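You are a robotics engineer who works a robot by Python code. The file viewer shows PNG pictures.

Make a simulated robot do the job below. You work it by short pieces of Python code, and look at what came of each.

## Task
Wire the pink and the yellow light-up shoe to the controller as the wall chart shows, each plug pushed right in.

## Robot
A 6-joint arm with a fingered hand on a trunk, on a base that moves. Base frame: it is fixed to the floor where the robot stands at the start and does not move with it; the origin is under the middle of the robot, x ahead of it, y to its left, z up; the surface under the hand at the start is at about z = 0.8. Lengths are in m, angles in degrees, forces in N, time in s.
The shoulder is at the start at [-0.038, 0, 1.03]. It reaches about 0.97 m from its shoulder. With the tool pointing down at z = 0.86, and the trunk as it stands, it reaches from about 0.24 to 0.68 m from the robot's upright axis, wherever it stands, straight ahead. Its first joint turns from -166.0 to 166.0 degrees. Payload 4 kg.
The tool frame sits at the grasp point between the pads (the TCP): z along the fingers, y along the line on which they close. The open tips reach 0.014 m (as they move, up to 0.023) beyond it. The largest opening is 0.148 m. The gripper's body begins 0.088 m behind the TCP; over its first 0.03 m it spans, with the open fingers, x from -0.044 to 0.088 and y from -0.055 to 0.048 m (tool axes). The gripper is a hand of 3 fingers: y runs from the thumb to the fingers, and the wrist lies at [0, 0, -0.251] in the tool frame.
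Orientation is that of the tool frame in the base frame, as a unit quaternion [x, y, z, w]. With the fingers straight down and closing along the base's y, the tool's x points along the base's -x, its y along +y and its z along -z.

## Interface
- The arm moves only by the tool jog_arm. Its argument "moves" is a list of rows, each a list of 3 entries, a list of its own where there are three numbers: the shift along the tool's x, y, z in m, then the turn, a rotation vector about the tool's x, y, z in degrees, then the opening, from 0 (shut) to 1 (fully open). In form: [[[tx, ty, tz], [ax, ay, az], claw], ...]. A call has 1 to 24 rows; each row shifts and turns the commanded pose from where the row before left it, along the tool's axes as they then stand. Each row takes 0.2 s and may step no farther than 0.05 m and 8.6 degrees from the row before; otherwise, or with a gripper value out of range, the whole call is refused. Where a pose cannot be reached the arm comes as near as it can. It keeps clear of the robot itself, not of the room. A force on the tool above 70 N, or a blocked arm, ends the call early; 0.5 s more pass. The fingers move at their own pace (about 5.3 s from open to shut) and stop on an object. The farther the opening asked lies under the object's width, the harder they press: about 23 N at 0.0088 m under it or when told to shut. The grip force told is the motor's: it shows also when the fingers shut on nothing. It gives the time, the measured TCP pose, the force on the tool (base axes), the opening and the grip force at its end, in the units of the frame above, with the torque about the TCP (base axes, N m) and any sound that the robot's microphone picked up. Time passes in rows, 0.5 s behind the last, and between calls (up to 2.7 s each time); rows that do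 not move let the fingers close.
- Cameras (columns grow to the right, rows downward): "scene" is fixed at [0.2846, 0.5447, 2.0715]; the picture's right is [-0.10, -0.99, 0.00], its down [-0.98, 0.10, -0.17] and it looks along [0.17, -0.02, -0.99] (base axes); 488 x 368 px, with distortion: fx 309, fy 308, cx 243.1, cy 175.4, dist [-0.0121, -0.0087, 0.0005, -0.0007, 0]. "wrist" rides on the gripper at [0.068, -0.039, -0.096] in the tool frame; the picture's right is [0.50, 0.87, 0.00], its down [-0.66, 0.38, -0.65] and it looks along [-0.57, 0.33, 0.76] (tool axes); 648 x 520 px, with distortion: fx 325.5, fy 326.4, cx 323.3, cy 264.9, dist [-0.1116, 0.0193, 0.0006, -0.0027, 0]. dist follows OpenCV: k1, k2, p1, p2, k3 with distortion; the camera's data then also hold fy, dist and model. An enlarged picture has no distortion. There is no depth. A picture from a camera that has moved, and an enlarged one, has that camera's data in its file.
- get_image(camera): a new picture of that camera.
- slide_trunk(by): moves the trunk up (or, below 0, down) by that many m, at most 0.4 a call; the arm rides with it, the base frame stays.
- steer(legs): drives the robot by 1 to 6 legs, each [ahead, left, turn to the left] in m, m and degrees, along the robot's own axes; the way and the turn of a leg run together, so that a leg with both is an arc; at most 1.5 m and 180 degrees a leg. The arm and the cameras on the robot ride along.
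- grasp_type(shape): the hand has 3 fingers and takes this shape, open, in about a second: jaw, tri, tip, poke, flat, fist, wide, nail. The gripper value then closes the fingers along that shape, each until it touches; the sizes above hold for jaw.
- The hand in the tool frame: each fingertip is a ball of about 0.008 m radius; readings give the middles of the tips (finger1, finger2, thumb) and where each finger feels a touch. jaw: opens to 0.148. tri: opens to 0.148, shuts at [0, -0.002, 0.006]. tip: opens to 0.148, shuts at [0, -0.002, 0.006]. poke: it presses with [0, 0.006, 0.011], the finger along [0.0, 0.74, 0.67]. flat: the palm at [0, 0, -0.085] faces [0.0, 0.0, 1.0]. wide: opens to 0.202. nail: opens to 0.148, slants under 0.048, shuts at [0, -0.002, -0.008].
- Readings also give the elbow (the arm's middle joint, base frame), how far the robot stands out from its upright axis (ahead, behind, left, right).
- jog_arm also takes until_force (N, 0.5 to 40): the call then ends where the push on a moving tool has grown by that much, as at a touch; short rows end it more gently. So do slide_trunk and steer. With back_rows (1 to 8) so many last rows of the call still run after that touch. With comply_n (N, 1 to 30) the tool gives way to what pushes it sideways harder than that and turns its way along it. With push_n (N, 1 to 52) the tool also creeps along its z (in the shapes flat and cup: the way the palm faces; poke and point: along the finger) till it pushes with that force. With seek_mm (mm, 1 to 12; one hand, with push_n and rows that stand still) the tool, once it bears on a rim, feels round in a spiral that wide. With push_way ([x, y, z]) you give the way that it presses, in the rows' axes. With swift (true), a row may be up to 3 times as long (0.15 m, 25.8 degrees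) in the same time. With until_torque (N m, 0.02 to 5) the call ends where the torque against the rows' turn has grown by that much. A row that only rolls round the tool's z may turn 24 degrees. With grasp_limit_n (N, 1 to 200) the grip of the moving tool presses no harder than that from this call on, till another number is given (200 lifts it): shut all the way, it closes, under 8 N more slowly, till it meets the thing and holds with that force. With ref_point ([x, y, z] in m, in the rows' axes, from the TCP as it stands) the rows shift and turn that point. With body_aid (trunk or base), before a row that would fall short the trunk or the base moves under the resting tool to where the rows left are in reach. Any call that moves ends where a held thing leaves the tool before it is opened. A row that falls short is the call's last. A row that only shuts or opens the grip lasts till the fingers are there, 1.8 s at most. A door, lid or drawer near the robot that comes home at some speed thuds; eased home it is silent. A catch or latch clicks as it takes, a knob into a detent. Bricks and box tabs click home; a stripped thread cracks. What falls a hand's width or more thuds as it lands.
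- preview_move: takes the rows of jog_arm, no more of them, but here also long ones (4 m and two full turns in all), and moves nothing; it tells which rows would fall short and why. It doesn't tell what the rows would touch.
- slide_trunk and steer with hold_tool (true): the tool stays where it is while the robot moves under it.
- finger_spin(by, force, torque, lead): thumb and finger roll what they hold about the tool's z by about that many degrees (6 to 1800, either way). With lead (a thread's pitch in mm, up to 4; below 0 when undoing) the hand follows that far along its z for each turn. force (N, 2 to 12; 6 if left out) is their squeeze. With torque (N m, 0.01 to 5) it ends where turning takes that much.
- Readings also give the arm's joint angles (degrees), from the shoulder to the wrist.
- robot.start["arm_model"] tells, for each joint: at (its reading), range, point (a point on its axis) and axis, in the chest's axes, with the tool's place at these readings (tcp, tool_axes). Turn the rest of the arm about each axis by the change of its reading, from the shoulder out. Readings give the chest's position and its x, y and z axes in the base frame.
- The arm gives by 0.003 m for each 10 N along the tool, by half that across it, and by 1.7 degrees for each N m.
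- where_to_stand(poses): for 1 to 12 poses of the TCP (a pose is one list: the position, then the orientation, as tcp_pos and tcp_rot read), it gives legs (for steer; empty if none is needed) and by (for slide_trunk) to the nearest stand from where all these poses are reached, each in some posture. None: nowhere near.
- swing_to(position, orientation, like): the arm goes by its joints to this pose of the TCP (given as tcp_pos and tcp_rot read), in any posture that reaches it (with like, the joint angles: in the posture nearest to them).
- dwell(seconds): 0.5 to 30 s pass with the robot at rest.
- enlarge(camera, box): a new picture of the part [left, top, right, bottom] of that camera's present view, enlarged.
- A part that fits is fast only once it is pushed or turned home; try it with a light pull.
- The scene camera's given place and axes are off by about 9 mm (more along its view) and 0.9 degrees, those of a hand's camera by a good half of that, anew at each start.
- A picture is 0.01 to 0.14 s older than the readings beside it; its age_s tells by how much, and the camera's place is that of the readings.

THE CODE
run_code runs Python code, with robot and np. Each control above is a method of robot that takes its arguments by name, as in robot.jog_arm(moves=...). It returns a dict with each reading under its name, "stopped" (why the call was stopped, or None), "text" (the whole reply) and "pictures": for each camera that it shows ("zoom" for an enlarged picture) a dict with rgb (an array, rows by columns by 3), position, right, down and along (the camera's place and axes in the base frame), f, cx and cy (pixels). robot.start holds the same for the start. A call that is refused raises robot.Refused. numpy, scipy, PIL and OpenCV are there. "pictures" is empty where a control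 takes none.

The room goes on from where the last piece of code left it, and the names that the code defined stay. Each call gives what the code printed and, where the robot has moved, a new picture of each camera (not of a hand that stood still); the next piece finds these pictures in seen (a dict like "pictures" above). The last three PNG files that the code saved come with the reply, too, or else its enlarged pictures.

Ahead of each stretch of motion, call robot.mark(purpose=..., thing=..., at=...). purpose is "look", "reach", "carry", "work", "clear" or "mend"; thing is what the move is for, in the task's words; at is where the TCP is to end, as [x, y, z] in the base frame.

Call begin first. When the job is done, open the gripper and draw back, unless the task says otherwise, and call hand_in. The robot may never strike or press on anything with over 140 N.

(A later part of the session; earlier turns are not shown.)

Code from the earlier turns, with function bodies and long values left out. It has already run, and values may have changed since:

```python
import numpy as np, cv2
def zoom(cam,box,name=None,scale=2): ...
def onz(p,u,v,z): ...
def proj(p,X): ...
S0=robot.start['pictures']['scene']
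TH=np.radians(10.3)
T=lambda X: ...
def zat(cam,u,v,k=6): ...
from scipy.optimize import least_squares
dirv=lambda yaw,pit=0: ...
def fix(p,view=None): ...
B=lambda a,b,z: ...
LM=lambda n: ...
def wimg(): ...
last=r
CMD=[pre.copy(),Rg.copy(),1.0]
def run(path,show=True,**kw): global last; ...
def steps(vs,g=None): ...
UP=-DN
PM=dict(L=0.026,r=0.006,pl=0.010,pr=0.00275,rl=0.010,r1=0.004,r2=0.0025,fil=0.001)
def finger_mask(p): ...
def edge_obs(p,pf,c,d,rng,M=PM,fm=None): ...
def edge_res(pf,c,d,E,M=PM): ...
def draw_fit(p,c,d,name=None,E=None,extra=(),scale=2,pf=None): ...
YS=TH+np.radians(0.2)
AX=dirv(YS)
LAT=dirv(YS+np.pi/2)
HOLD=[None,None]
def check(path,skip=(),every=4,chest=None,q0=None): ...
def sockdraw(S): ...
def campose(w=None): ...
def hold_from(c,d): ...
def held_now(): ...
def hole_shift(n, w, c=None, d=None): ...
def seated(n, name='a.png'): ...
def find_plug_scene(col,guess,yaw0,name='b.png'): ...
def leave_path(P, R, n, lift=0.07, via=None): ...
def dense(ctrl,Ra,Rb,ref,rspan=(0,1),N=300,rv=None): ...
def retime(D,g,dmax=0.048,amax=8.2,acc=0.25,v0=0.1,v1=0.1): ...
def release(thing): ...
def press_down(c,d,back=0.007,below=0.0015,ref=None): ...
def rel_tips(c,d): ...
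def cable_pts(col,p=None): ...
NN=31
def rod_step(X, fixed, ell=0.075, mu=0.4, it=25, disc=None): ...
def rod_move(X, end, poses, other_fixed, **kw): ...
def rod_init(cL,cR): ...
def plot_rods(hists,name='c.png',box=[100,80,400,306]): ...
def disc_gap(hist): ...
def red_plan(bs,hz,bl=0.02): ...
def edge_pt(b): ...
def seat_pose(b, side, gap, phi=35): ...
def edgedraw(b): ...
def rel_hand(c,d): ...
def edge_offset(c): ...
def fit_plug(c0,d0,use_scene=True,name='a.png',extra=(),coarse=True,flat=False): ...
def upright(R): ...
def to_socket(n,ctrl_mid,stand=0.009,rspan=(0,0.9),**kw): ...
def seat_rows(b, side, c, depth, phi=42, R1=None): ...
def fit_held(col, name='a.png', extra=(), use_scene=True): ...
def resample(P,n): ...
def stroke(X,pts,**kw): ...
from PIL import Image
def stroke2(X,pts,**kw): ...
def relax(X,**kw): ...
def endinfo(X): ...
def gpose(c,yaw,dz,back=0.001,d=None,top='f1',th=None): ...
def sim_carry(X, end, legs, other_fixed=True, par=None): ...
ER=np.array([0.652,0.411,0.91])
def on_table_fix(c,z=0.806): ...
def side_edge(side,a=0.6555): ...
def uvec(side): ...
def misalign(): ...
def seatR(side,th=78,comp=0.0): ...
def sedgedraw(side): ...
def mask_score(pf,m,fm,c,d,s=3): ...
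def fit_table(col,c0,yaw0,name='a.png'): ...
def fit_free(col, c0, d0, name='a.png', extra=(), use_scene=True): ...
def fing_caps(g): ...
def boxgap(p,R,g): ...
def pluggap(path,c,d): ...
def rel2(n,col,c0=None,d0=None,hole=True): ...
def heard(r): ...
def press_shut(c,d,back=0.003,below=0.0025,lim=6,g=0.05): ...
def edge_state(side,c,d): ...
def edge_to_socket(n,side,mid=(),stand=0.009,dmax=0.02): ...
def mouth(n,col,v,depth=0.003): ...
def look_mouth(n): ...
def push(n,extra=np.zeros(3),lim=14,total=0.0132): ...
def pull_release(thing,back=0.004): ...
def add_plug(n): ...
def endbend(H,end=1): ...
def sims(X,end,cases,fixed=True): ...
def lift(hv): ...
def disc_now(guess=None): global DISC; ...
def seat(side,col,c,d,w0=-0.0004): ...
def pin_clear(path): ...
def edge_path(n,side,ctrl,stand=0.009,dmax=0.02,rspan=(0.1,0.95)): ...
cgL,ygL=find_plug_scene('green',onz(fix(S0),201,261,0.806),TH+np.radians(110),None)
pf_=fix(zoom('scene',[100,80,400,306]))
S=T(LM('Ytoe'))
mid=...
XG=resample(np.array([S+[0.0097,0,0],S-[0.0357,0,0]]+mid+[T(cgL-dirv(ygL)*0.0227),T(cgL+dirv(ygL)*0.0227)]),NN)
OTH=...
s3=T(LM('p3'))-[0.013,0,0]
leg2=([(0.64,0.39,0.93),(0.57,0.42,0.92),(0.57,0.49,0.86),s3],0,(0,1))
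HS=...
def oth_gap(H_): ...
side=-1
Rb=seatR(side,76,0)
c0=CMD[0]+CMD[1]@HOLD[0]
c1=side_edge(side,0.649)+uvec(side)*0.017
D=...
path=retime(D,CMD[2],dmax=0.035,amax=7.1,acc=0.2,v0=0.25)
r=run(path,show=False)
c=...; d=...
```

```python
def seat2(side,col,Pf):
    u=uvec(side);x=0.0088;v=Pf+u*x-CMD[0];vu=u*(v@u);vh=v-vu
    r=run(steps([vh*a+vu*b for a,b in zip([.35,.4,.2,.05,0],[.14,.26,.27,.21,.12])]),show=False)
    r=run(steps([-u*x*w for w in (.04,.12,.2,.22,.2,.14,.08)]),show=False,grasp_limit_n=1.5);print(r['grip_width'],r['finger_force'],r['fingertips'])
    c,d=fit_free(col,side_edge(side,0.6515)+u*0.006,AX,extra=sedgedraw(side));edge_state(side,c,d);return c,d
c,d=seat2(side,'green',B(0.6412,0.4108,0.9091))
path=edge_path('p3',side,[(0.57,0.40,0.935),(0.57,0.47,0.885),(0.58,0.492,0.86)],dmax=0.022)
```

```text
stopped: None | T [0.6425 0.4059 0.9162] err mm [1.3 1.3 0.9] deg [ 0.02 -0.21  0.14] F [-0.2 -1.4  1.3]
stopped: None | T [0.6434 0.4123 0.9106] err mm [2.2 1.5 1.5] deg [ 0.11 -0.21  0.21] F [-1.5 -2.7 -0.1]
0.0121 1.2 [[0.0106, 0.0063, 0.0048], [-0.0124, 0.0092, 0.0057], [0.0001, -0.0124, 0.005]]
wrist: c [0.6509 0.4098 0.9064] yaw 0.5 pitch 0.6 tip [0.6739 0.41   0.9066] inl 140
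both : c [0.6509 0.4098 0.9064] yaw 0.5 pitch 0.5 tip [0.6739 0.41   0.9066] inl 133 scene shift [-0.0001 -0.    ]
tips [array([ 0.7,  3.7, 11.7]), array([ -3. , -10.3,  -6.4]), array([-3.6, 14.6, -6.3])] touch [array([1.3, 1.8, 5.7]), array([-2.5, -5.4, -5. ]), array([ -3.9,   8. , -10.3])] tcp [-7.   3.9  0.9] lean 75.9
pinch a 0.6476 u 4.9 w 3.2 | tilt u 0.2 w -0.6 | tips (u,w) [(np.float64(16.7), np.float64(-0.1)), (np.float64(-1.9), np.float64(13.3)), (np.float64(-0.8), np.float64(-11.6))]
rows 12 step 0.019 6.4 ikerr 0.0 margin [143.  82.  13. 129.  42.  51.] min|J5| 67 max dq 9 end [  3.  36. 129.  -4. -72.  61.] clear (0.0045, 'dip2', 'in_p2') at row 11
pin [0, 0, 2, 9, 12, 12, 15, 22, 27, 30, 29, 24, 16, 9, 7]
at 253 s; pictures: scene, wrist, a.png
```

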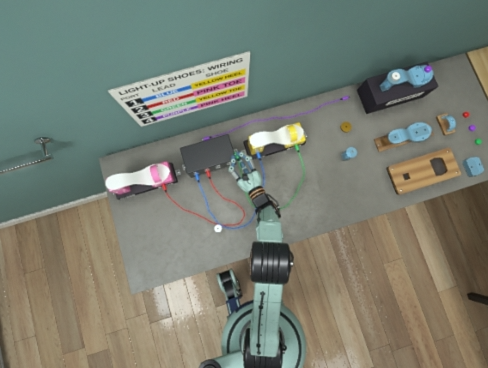

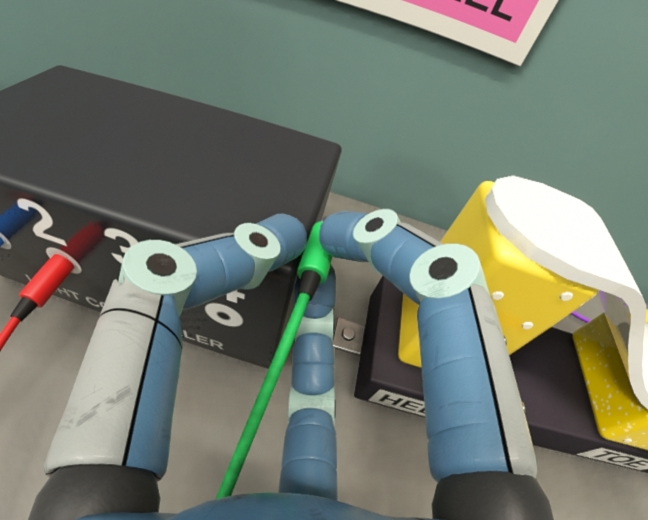

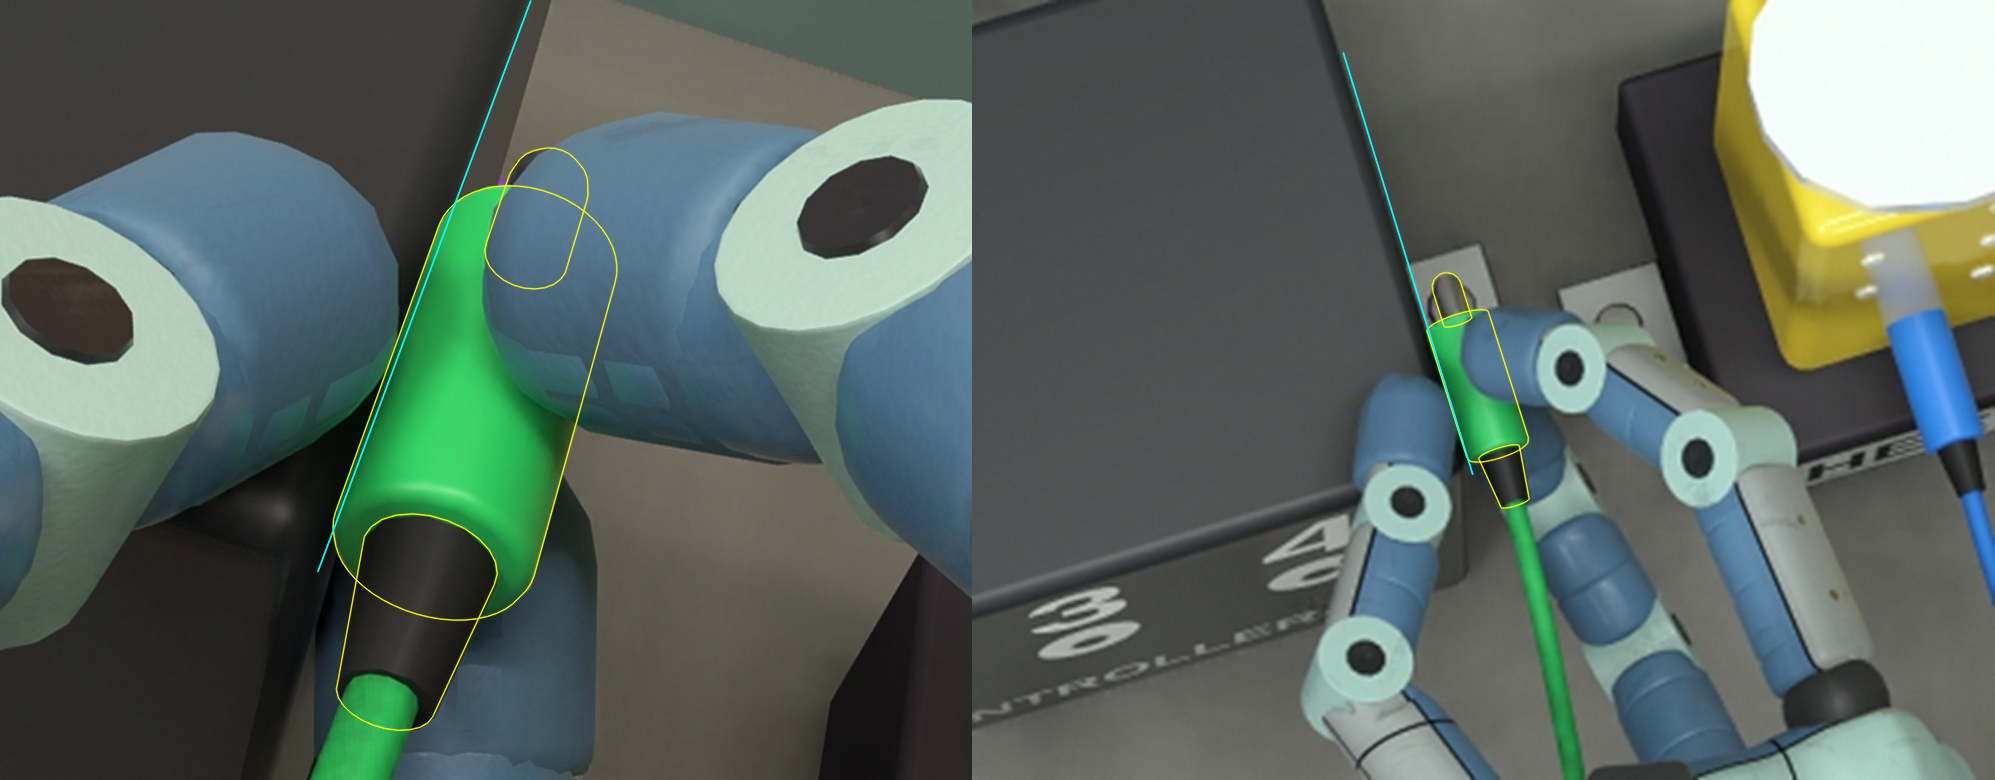

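```python
u=uvec(side)
r=run(steps([UP*0.0006,UP*0.0008,UP*0.0006+u*0.0003,u*0.0007],g=0.0),show=False,grasp_limit_n=7);print(r['grip_width'],r['finger_force'],r['fingertips'])
c,d=fit_free('green',side_edge(side,0.651)+u*0.007,AX,extra=sedgedraw(side));_=edge_state(side,c,d)
```

```text
stopped: None | T [0.6425 0.4115 0.912 ] err mm [1.3 1.5 0.2] deg [ 0.11 -0.21  0.21] F [-0.8 -0.1 -0.1]
0.0104 4.5 [[0.0102, 0.0057, 0.0053], [-0.0124, 0.0082, 0.0066], [0.0006, -0.0095, 0.0055]]
wrist: c [0.6499 0.4103 0.9092] yaw 1.1 pitch -2.9 tip [0.6728 0.4107 0.908 ] inl 92
both : c [0.65   0.4103 0.9091] yaw 1.1 pitch -2.8 tip [0.6729 0.4107 0.9079] inl 86 scene shift [0.0004 0.    ]
tips [array([ 1.1,  2.8, 11.3]), array([ -0.8, -10.6,  -7. ]), array([-2.1, 11.1, -4.3])] touch [array([0.6, 1.4, 6. ]), array([-2.1, -5. , -4.3]), array([-3.9,  5.5, -2.7])] tcp [-6.4  2.4  0.9] lean 78.5
pinch a 0.6485 u 6.5 w 0.9 | tilt u -2.7 w 1.3 | tips (u,w) [(np.float64(17.8), np.float64(-1.4)), (np.float64(-0.8), np.float64(11.4)), (np.float64(2.6), np.float64(-10.3))]
at 254 s; pictures: scene, wrist, a.png
```

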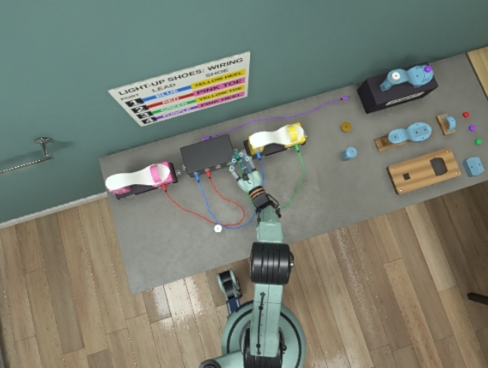

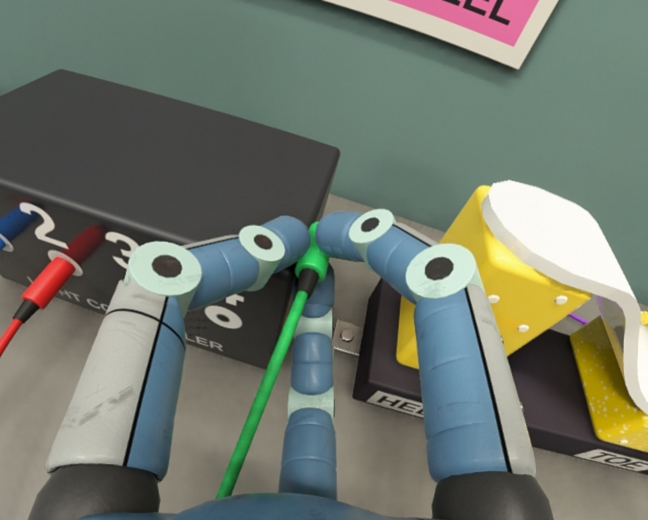

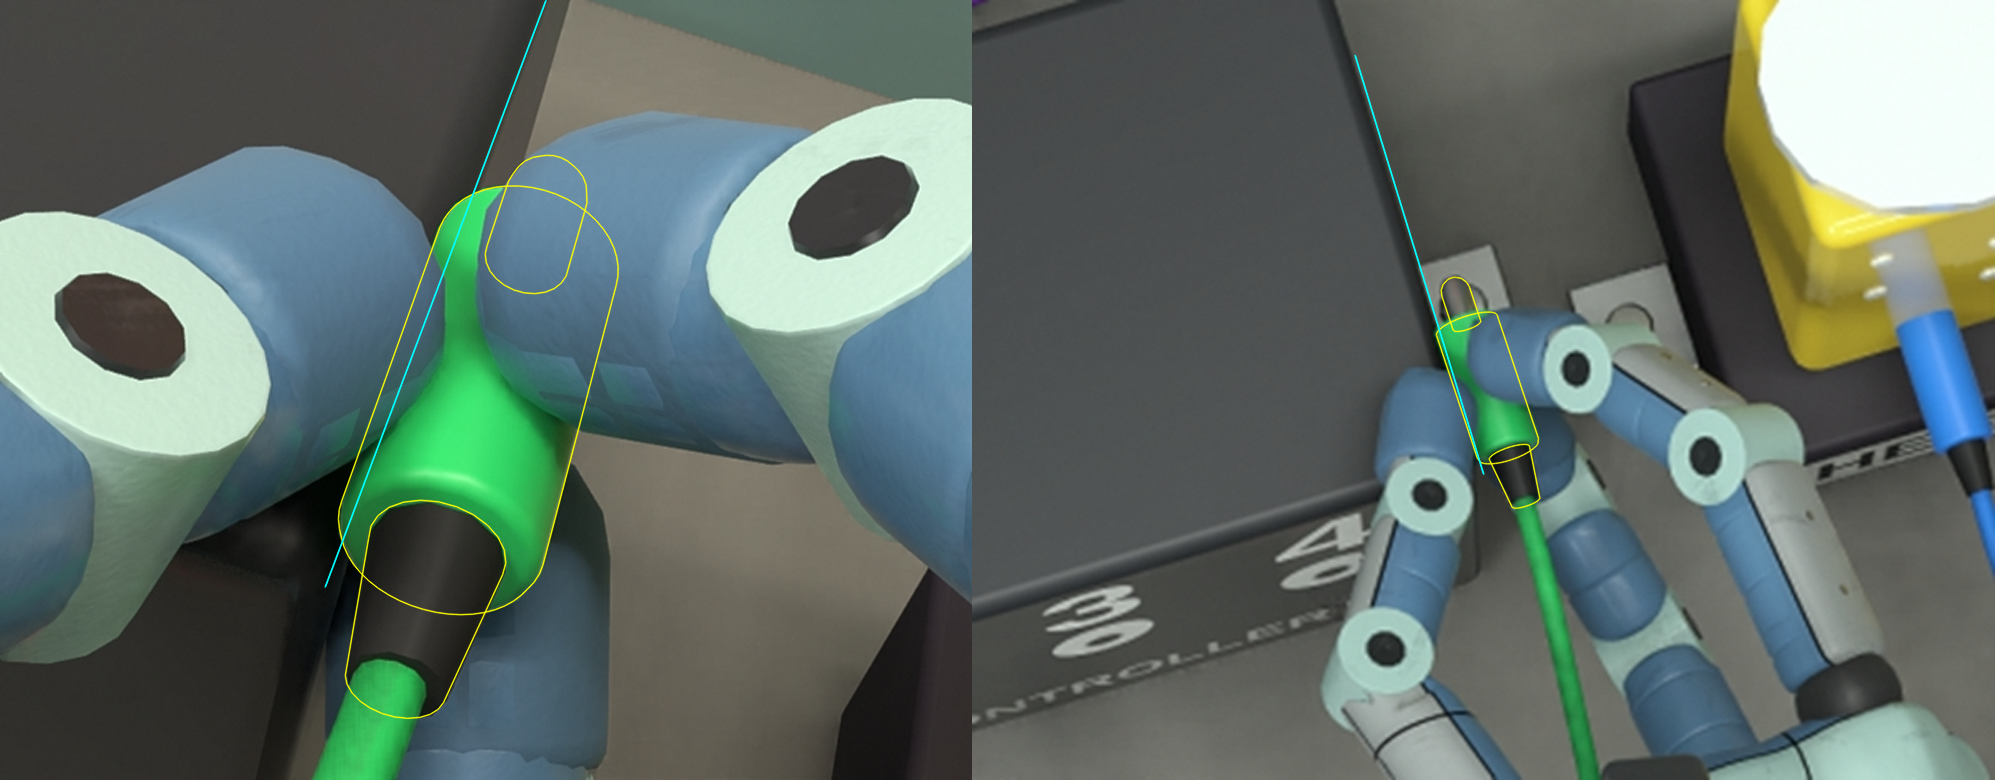

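```python
path=edge_path('p3',side,[(0.57,0.40,0.935),(0.57,0.47,0.885),(0.575,0.492,0.86)],stand=0.012,dmax=0.022)[1:]
r=run(path,show=False);print(r['grip_width'],r['finger_force'],r['fingertips'])
if not r['stopped']: v,c,d=rel2('p3','green')
disc_now()
```

```text
rows 12 step 0.019 6.4 ikerr 0.0 margin [142.  80.  13. 129.  37.  50.] min|J5| 67 max dq 9 end [  4.  38. 129.  -7. -77.  61.] clear (0.0063, 'tip1', 'ctrl') at row 0
pin [0, 1, 4, 10, 13, 13, 16, 23, 28, 31, 31, 27, 19, 12, 10]
stopped: None | T [0.5955 0.4969 0.8569] err mm [0.9 2.3 1. ] deg [ 0.62 -0.12 -0.13] F [-0.5 -0.2 -0.6]
0.0104 5.0 [[0.0103, 0.0041, 0.0055], [-0.0121, 0.007, 0.0056], [0.0006, -0.0095, 0.0055]]
wrist: c [0.6043 0.4936 0.854 ] yaw 3.2 pitch 1.3 tip [0.6272 0.4949 0.8545] inl 56
tips [array([-0.6,  5.7, 12.1]), array([-4.6, -8. , -5.3]), array([-3.7, 12.6, -2.7])] touch [array([-1.4,  3.9,  7.3]), array([-5. , -4.5, -2.4]), array([-4.1,  6.1, -1.1])] tcp [-8.3  4.2  2.6] lean 77.5
part 4066 [ 0.   0.2 -0.2] socket-tip mm [ 8.8 -2.5 -0.2] yaw 3.0 pitch 1.3
disc [0.4034 0.564  0.8071] r px 37.3 fill 0.93 moved mm 29.3
at 258 s; pictures: scene, wrist, a.png
```

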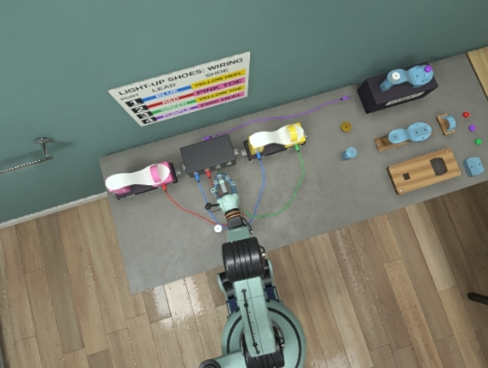

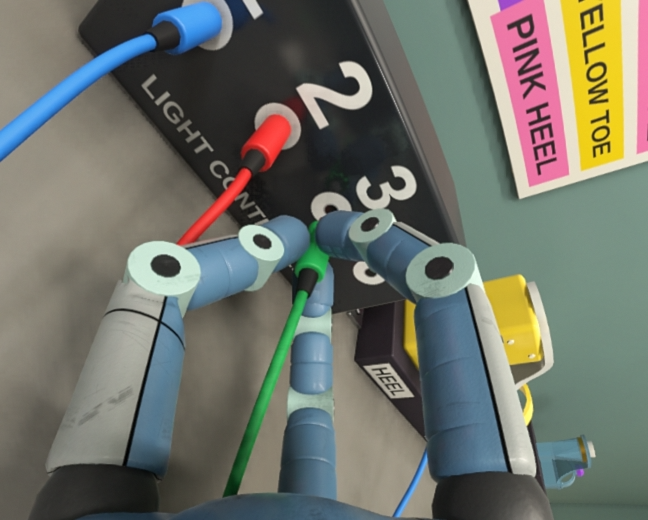

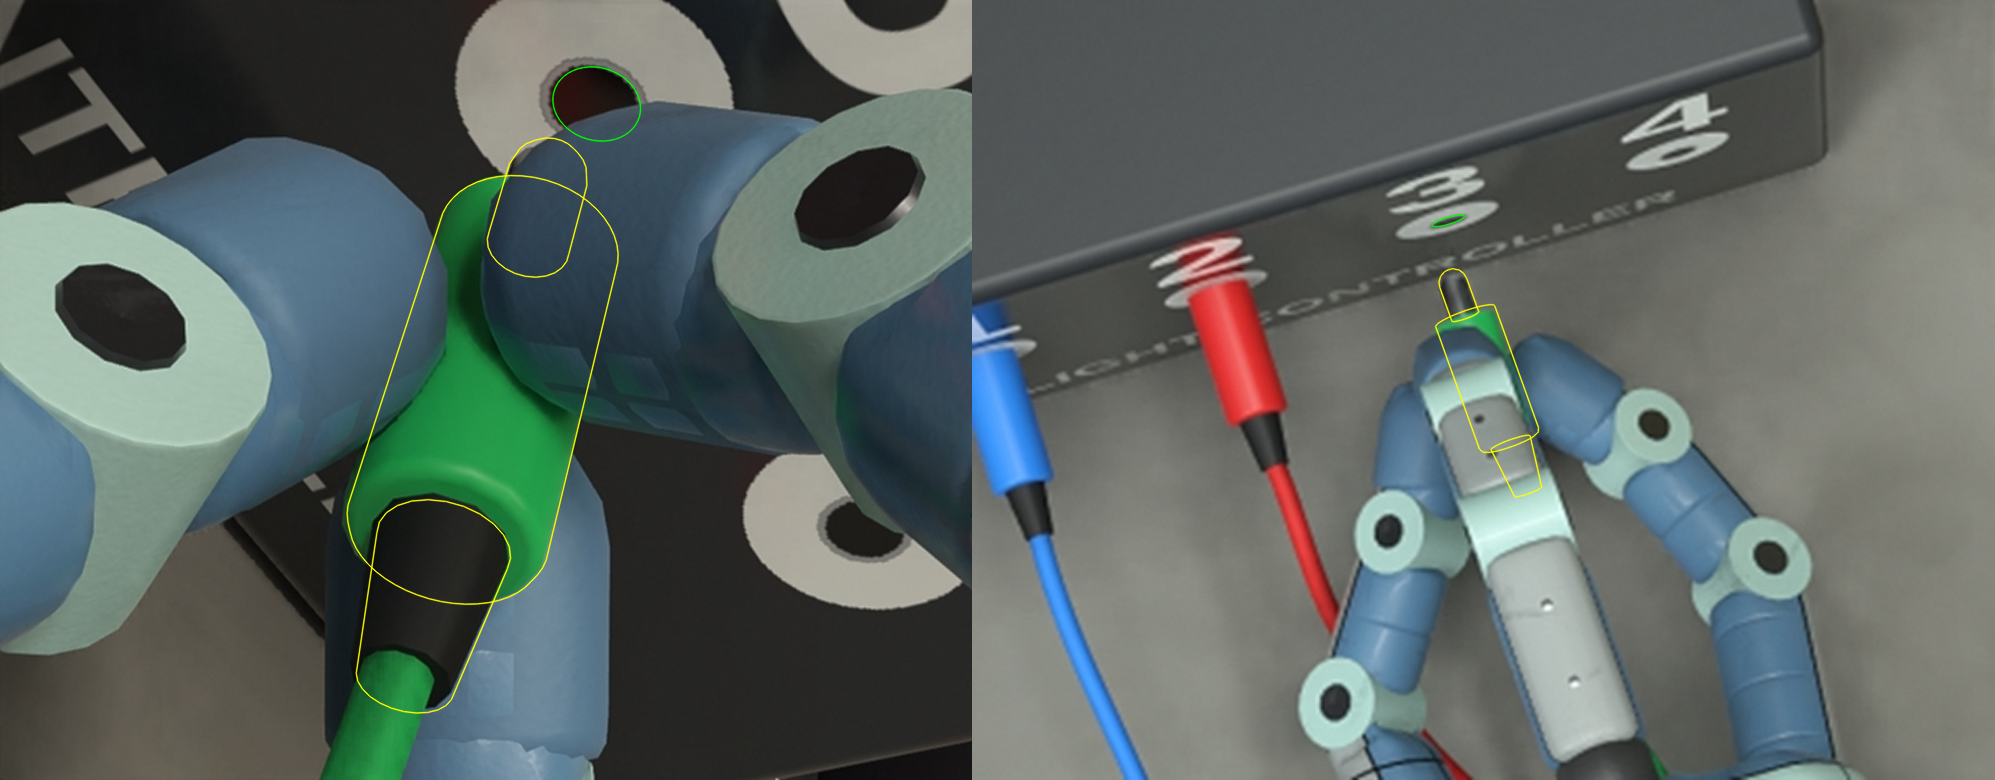

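```python
def fit_many(c0,d0,n=None,name='a.png',N=30):
    w=wimg();zw=zat('wrist',*proj(fix(w),c0),k=4.6);pfw=fix(zw);fm=finger_mask(zw);pc,Rc=campose(w);tp=np.array([pc+Rc@t for t in last['fingertips']])
    l=c0-pfw['position'];l/=np.linalg.norm(l);rg=np.random.default_rng(0);res=[];x0=np.r_[c0,np.arctan2(d0[1],d0[0]),np.arcsin(d0[2])]
    for k in range(N):
        x=x0+np.r_[l*rg.normal(0,0.002)+rg.normal(0,0.0003,3),rg.normal(0,0.04,2)]
        try:
            for rng in (7,4,3,2):
                E=edge_obs(zw,pfw,x[:3],dirv(*x[3:5]),rng,PM,fm)
                f=lambda x:np.r_[edge_res(pfw,x[:3],dirv(*x[3:5]),E),(np.linalg.norm(np.cross(tp-x[:3],dirv(*x[3:5])),axis=1)-0.0119)/0.0015]
                x=least_squares(f,x,loss='cauchy',f_scale=max(0.5,rng/4),x_scale=[1e-3]*3+[.03,.03],max_nfev=15).x
            res.append((int((np.abs(edge_res(pfw,x[:3],dirv(*x[3:5]),E))<0.7).sum()),x))
        except Exception as ex: pass
    res.sort(key=lambda t:-t[0])
    for k,x in res[:5]: print(k,T(x[:3]+dirv(*x[3:5])*0.023),np.degrees([x[3]-YS,x[4]]).round(1))
    x=res[0][1];c,d=x[:3],dirv(*x[3:5]);ex=sockdraw(LM(n)) if n else ()
    zs=zat('scene',*proj(fix(S0),c0),k=14);Image.fromarray(np.hstack([draw_fit(zw,c,d,extra=ex,scale=1.5),draw_fit(zs,c,d,extra=ex,scale=780/zs['rgb'].shape[0])[:780]])).save(name)
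    rel_hand(c,d);hold_from(c,d)
    if n:
        sw,how=hole_shift(n,w,c,d);v=LM(n)+sw-(c+d*0.023);print(how,(T(sw)*1000).round(1),'socket-tip mm',(np.array([v@AX,v@LAT,v[2]])*1000).round(1));return v,c,d
    return c,d
v,c,d=fit_many(B(0.603,0.4946,0.8548),dirv(YS+0.02,-0.02),'p3')
```

```text
61 [0.6254 0.4955 0.8551] [ 1. -0.]
60 [0.6255 0.4954 0.8552] [1.1 0.2]
58 [0.6272 0.4947 0.8543] [2.3 0.6]
58 [0.6272 0.4947 0.8543] [2.3 0.6]
58 [0.6273 0.4947 0.8543] [2.4 0.7]
tips [array([ 0.8,  4.2, 11. ]), array([-2.3, -9.5, -6.7]), array([-2.2, 11.1, -3.9])] touch [array([0.2, 2.4, 6.1]), array([-2.9, -6.1, -3.7]), array([-2.4,  4.6, -2.4])] tcp [-6.7  2.5  1.3] lean 78.8
part 4154 [-0.   0.2 -0.2] socket-tip mm [10.6 -3.  -0.9]
at 258 s; pictures: a.png
```

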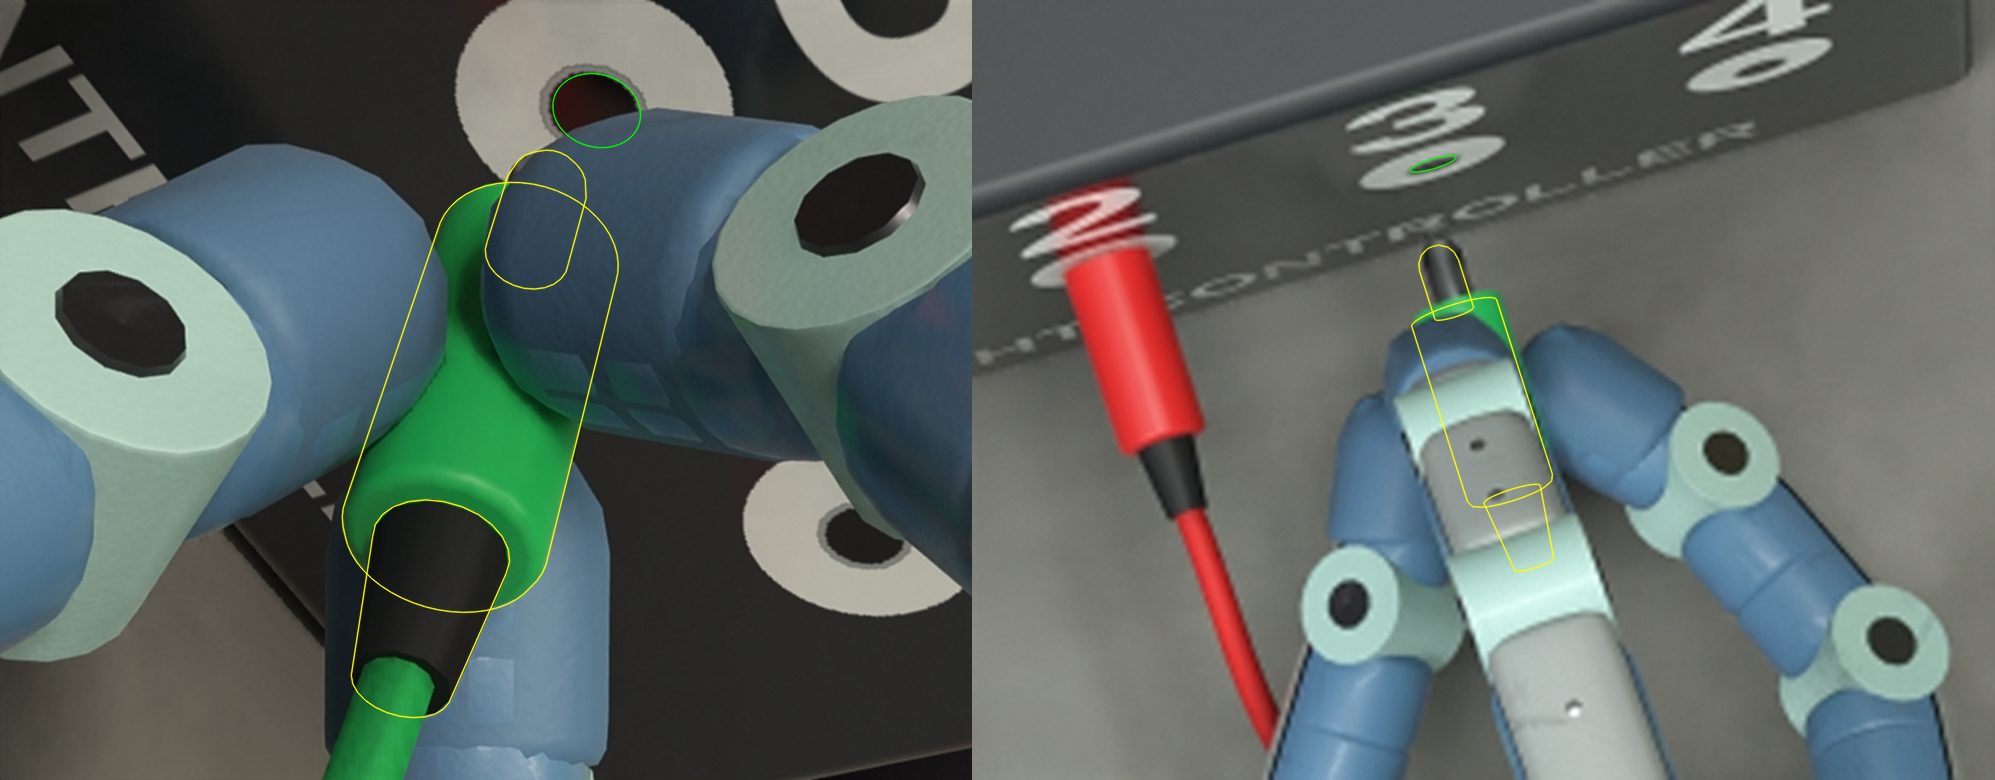

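```python
mouth('port 3','green',AX*0.0099-LAT*0.0025-UP*0.0005);look_mouth('p3')
```

```text
stopped: None | T [0.6076 0.4929 0.8573] err mm [0.  0.2 1.9] deg [0.23 0.05 0.36] F [-2.8  0.1 -0.7]
0.0105 5.9 [[0.0103, 0.0041, 0.0055], [-0.0121, 0.007, 0.0056], [0.0006, -0.0095, 0.0055]]
at 259 s; pictures: scene, wrist, a.png
```

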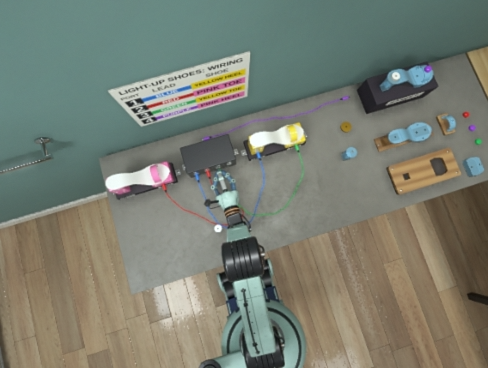

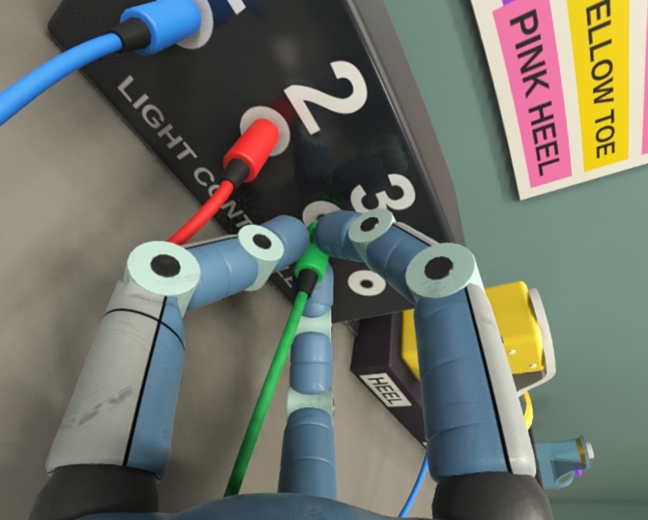

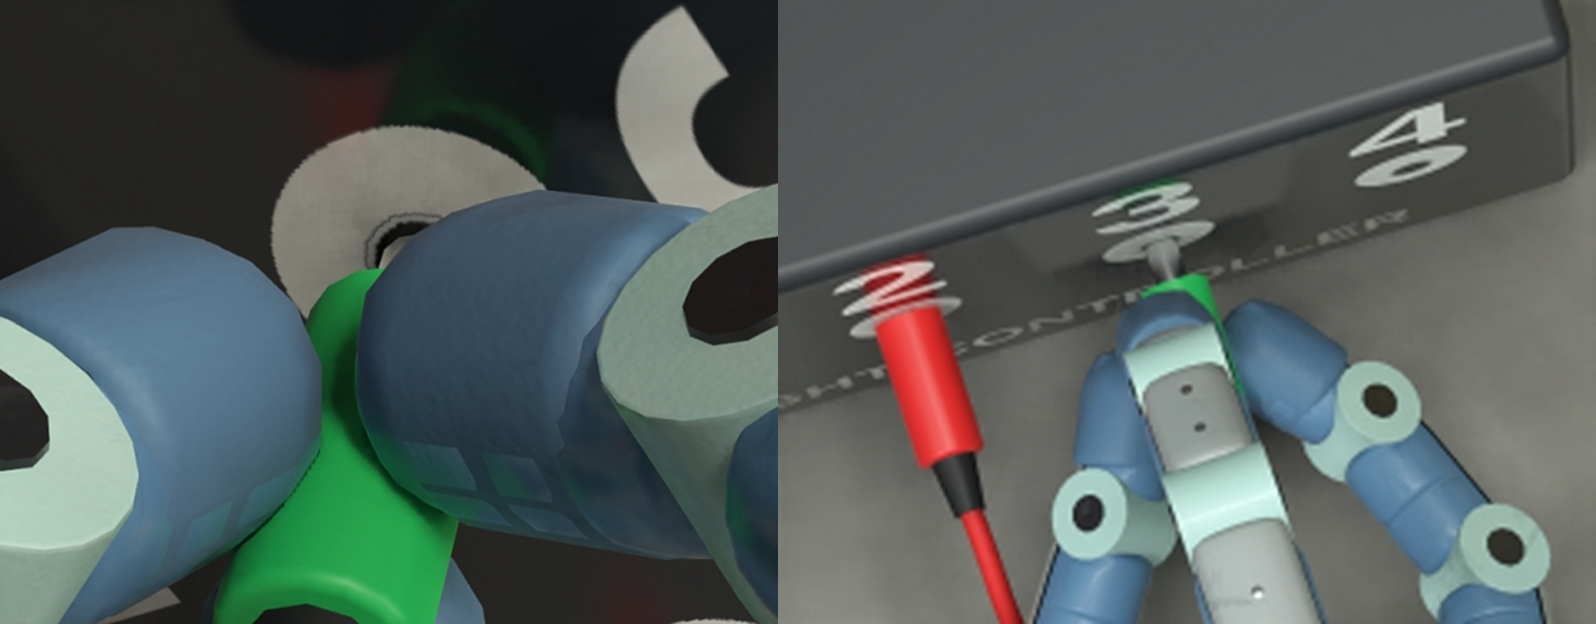

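```python
push('p3',total=0.0125)
if heard(last): pull_release('green plug in port 3',0.005)
disc_now()
_=zoom('scene',[100,80,400,306],'b.png')
```

```text
stopped: None | T [0.6164 0.4938 0.8564] err mm [-3.6  1.1  1. ] deg [0.13 0.15 0.43] F [-11.1   0.9  -0.7]
0.0104 14.0 [[0.0095, 0.0031, 0.004], [-0.0115, 0.0058, 0.0059], [0.0002, -0.0095, 0.0034]] ['heard: snap'] [array([0.6228, 0.4948, 0.8594]), array([0.6209, 0.4875, 0.852 ]), array([0.6201, 0.4962, 0.8532])]
stopped: None | T [0.6149 0.4937 0.8566] err mm [1.8 1.  1.2] deg [0.31 0.08 0.43] F [ 1.3  0.2 -1.2]
pull 1.5 []
stopped: None | T [0.6092 0.4942 0.8581] err mm [0.6 1.6 2.7] deg [0.2  0.16 0.16] F [ 0.8 -0.4  0.8]
0.0251 0.1 [] []
disc [0.4033 0.5641 0.8071] r px 37.3 fill 0.94 moved mm 29.4
at 265 s; pictures: scene, wrist, a.png, b.png
```

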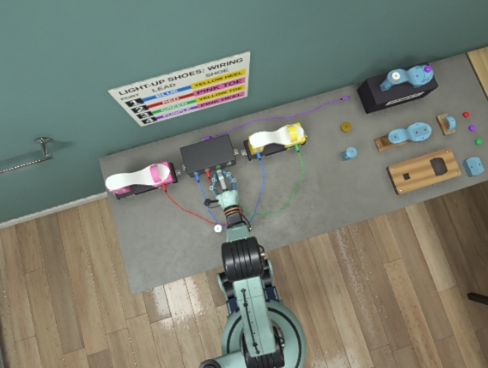

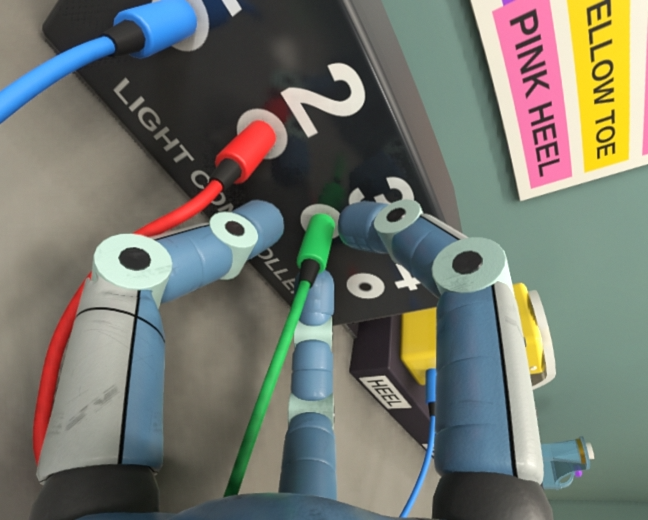

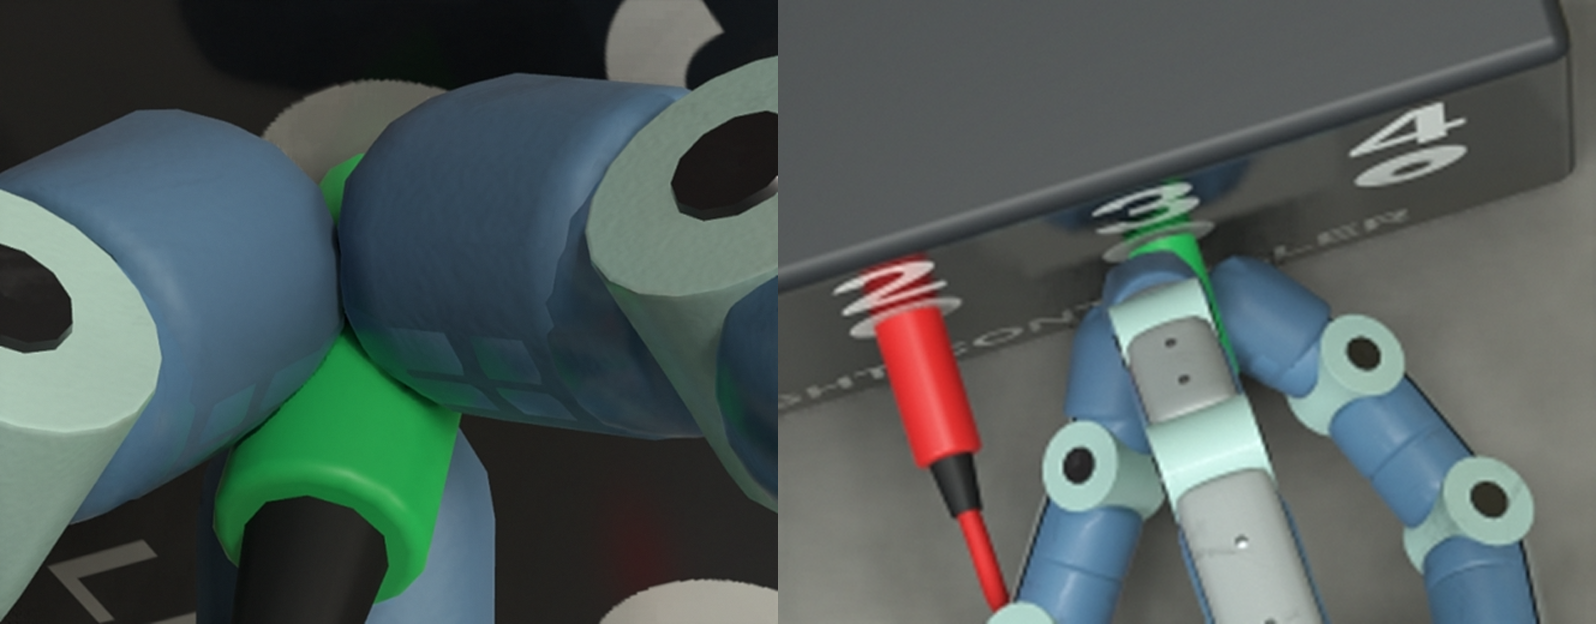

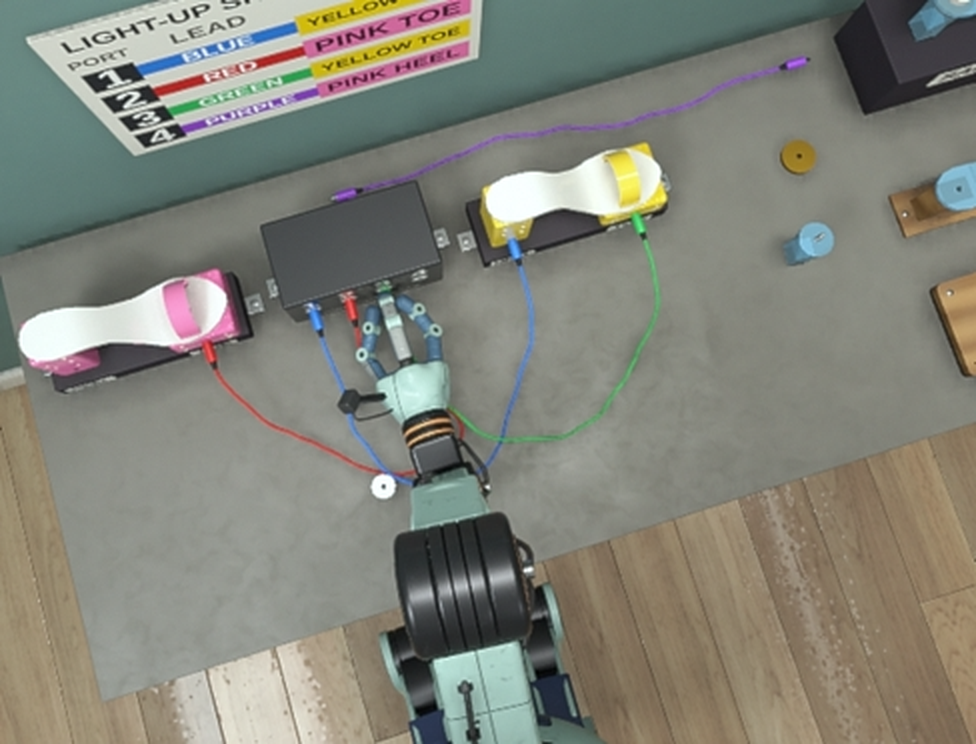

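```python
add_plug('p3')
cpR,ypR=find_plug_scene('purp',LM('purpR'),TH-np.radians(90),None);cpL,ypL=find_plug_scene('purp',LM('purpL'),TH+np.radians(90),None)
pz=zoom('scene',[270,80,390,170],'a.png');pf_=fix(pz)
pp=cable_pts('purp',zoom('scene',[195,80,360,204]));pp=pp[(pp[:,0]>0.74)&(pp[:,0]<0.82)]
bs=np.arange(0.46,-0.1,-0.03);mid=[(np.median(pp[np.abs(pp[:,1]-b)<0.008,0]),b,0.802) for b in bs if (np.abs(pp[:,1]-b)<0.008).sum()>1];print(np.round(mid,3)[:,:2].T)
XP=resample(np.array([T(cpL+dirv(ypL)*0.0227),T(cpL-dirv(ypL)*0.0227)]+mid+[T(cpR-dirv(ypR)*0.0227),T(cpR+dirv(ypR)*0.0227)]),NN)
print(T(LM('brown')),T(LM('heelpin'))); print(last['text'])
```

```text
purp [ 0.7868 -0.1294  0.8063] -89.5 0.0254 0.0059 0.3
purp [0.783  0.5053 0.8063] 90.2 0.0266 0.0059 0.4
[[ 0.785  0.784  0.787  0.792  0.795  0.8    0.801  0.795  0.792  0.788  0.779  0.773  0.774  0.774  0.773  0.776  0.785  0.788  0.788]
 [ 0.46   0.43   0.4    0.37   0.34   0.31   0.28   0.25   0.22   0.19   0.16   0.13   0.1    0.07   0.04   0.01  -0.02  -0.05  -0.08 ]]
length 0.689
[ 0.6609 -0.0881  0.808 ] [ 0.5372 -0.0397  0.9006]
clock: 264.6
tcp_pos: [0.511, 0.5952, 0.8581]
tcp_rot: [0.725, 0.271, 0.626, 0.098]
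force: [0.9, -0.2, 0.8]
wrist_torque: [-0.01, 0.01, 0.04]
grip_width: 0.0251
finger_force: 0.1
shape: jaw
fingertips: [[0.0179, 0.0097, 0.0065], [-0.0176, 0.0097, 0.006], [-0.0004, -0.0219, 0.0064]]
joint angles: [4.1, 38.2, 0.0, 126.8, -6.4, -74.4, 61.9]
elbow: [0.206, 0.545, 1.2462]
joints allow a turn about the tool's z of: [110.0, -230.0]
trunk travel left (down, up): [-0.181, 0.136]
robot x, y, heading: [-0.0621, 0.5148, 9.8]
stands out: [0.599, 0.312, 0.339, 0.26]
chest position: [-0.1284, 0.5065, 1.0349]
chest axes: [[0.9689, 0.1639, -0.1855], [-0.1668, 0.986, 0.0], [0.1829, 0.0309, 0.9826]]
at 265 s; pictures: a.png
```

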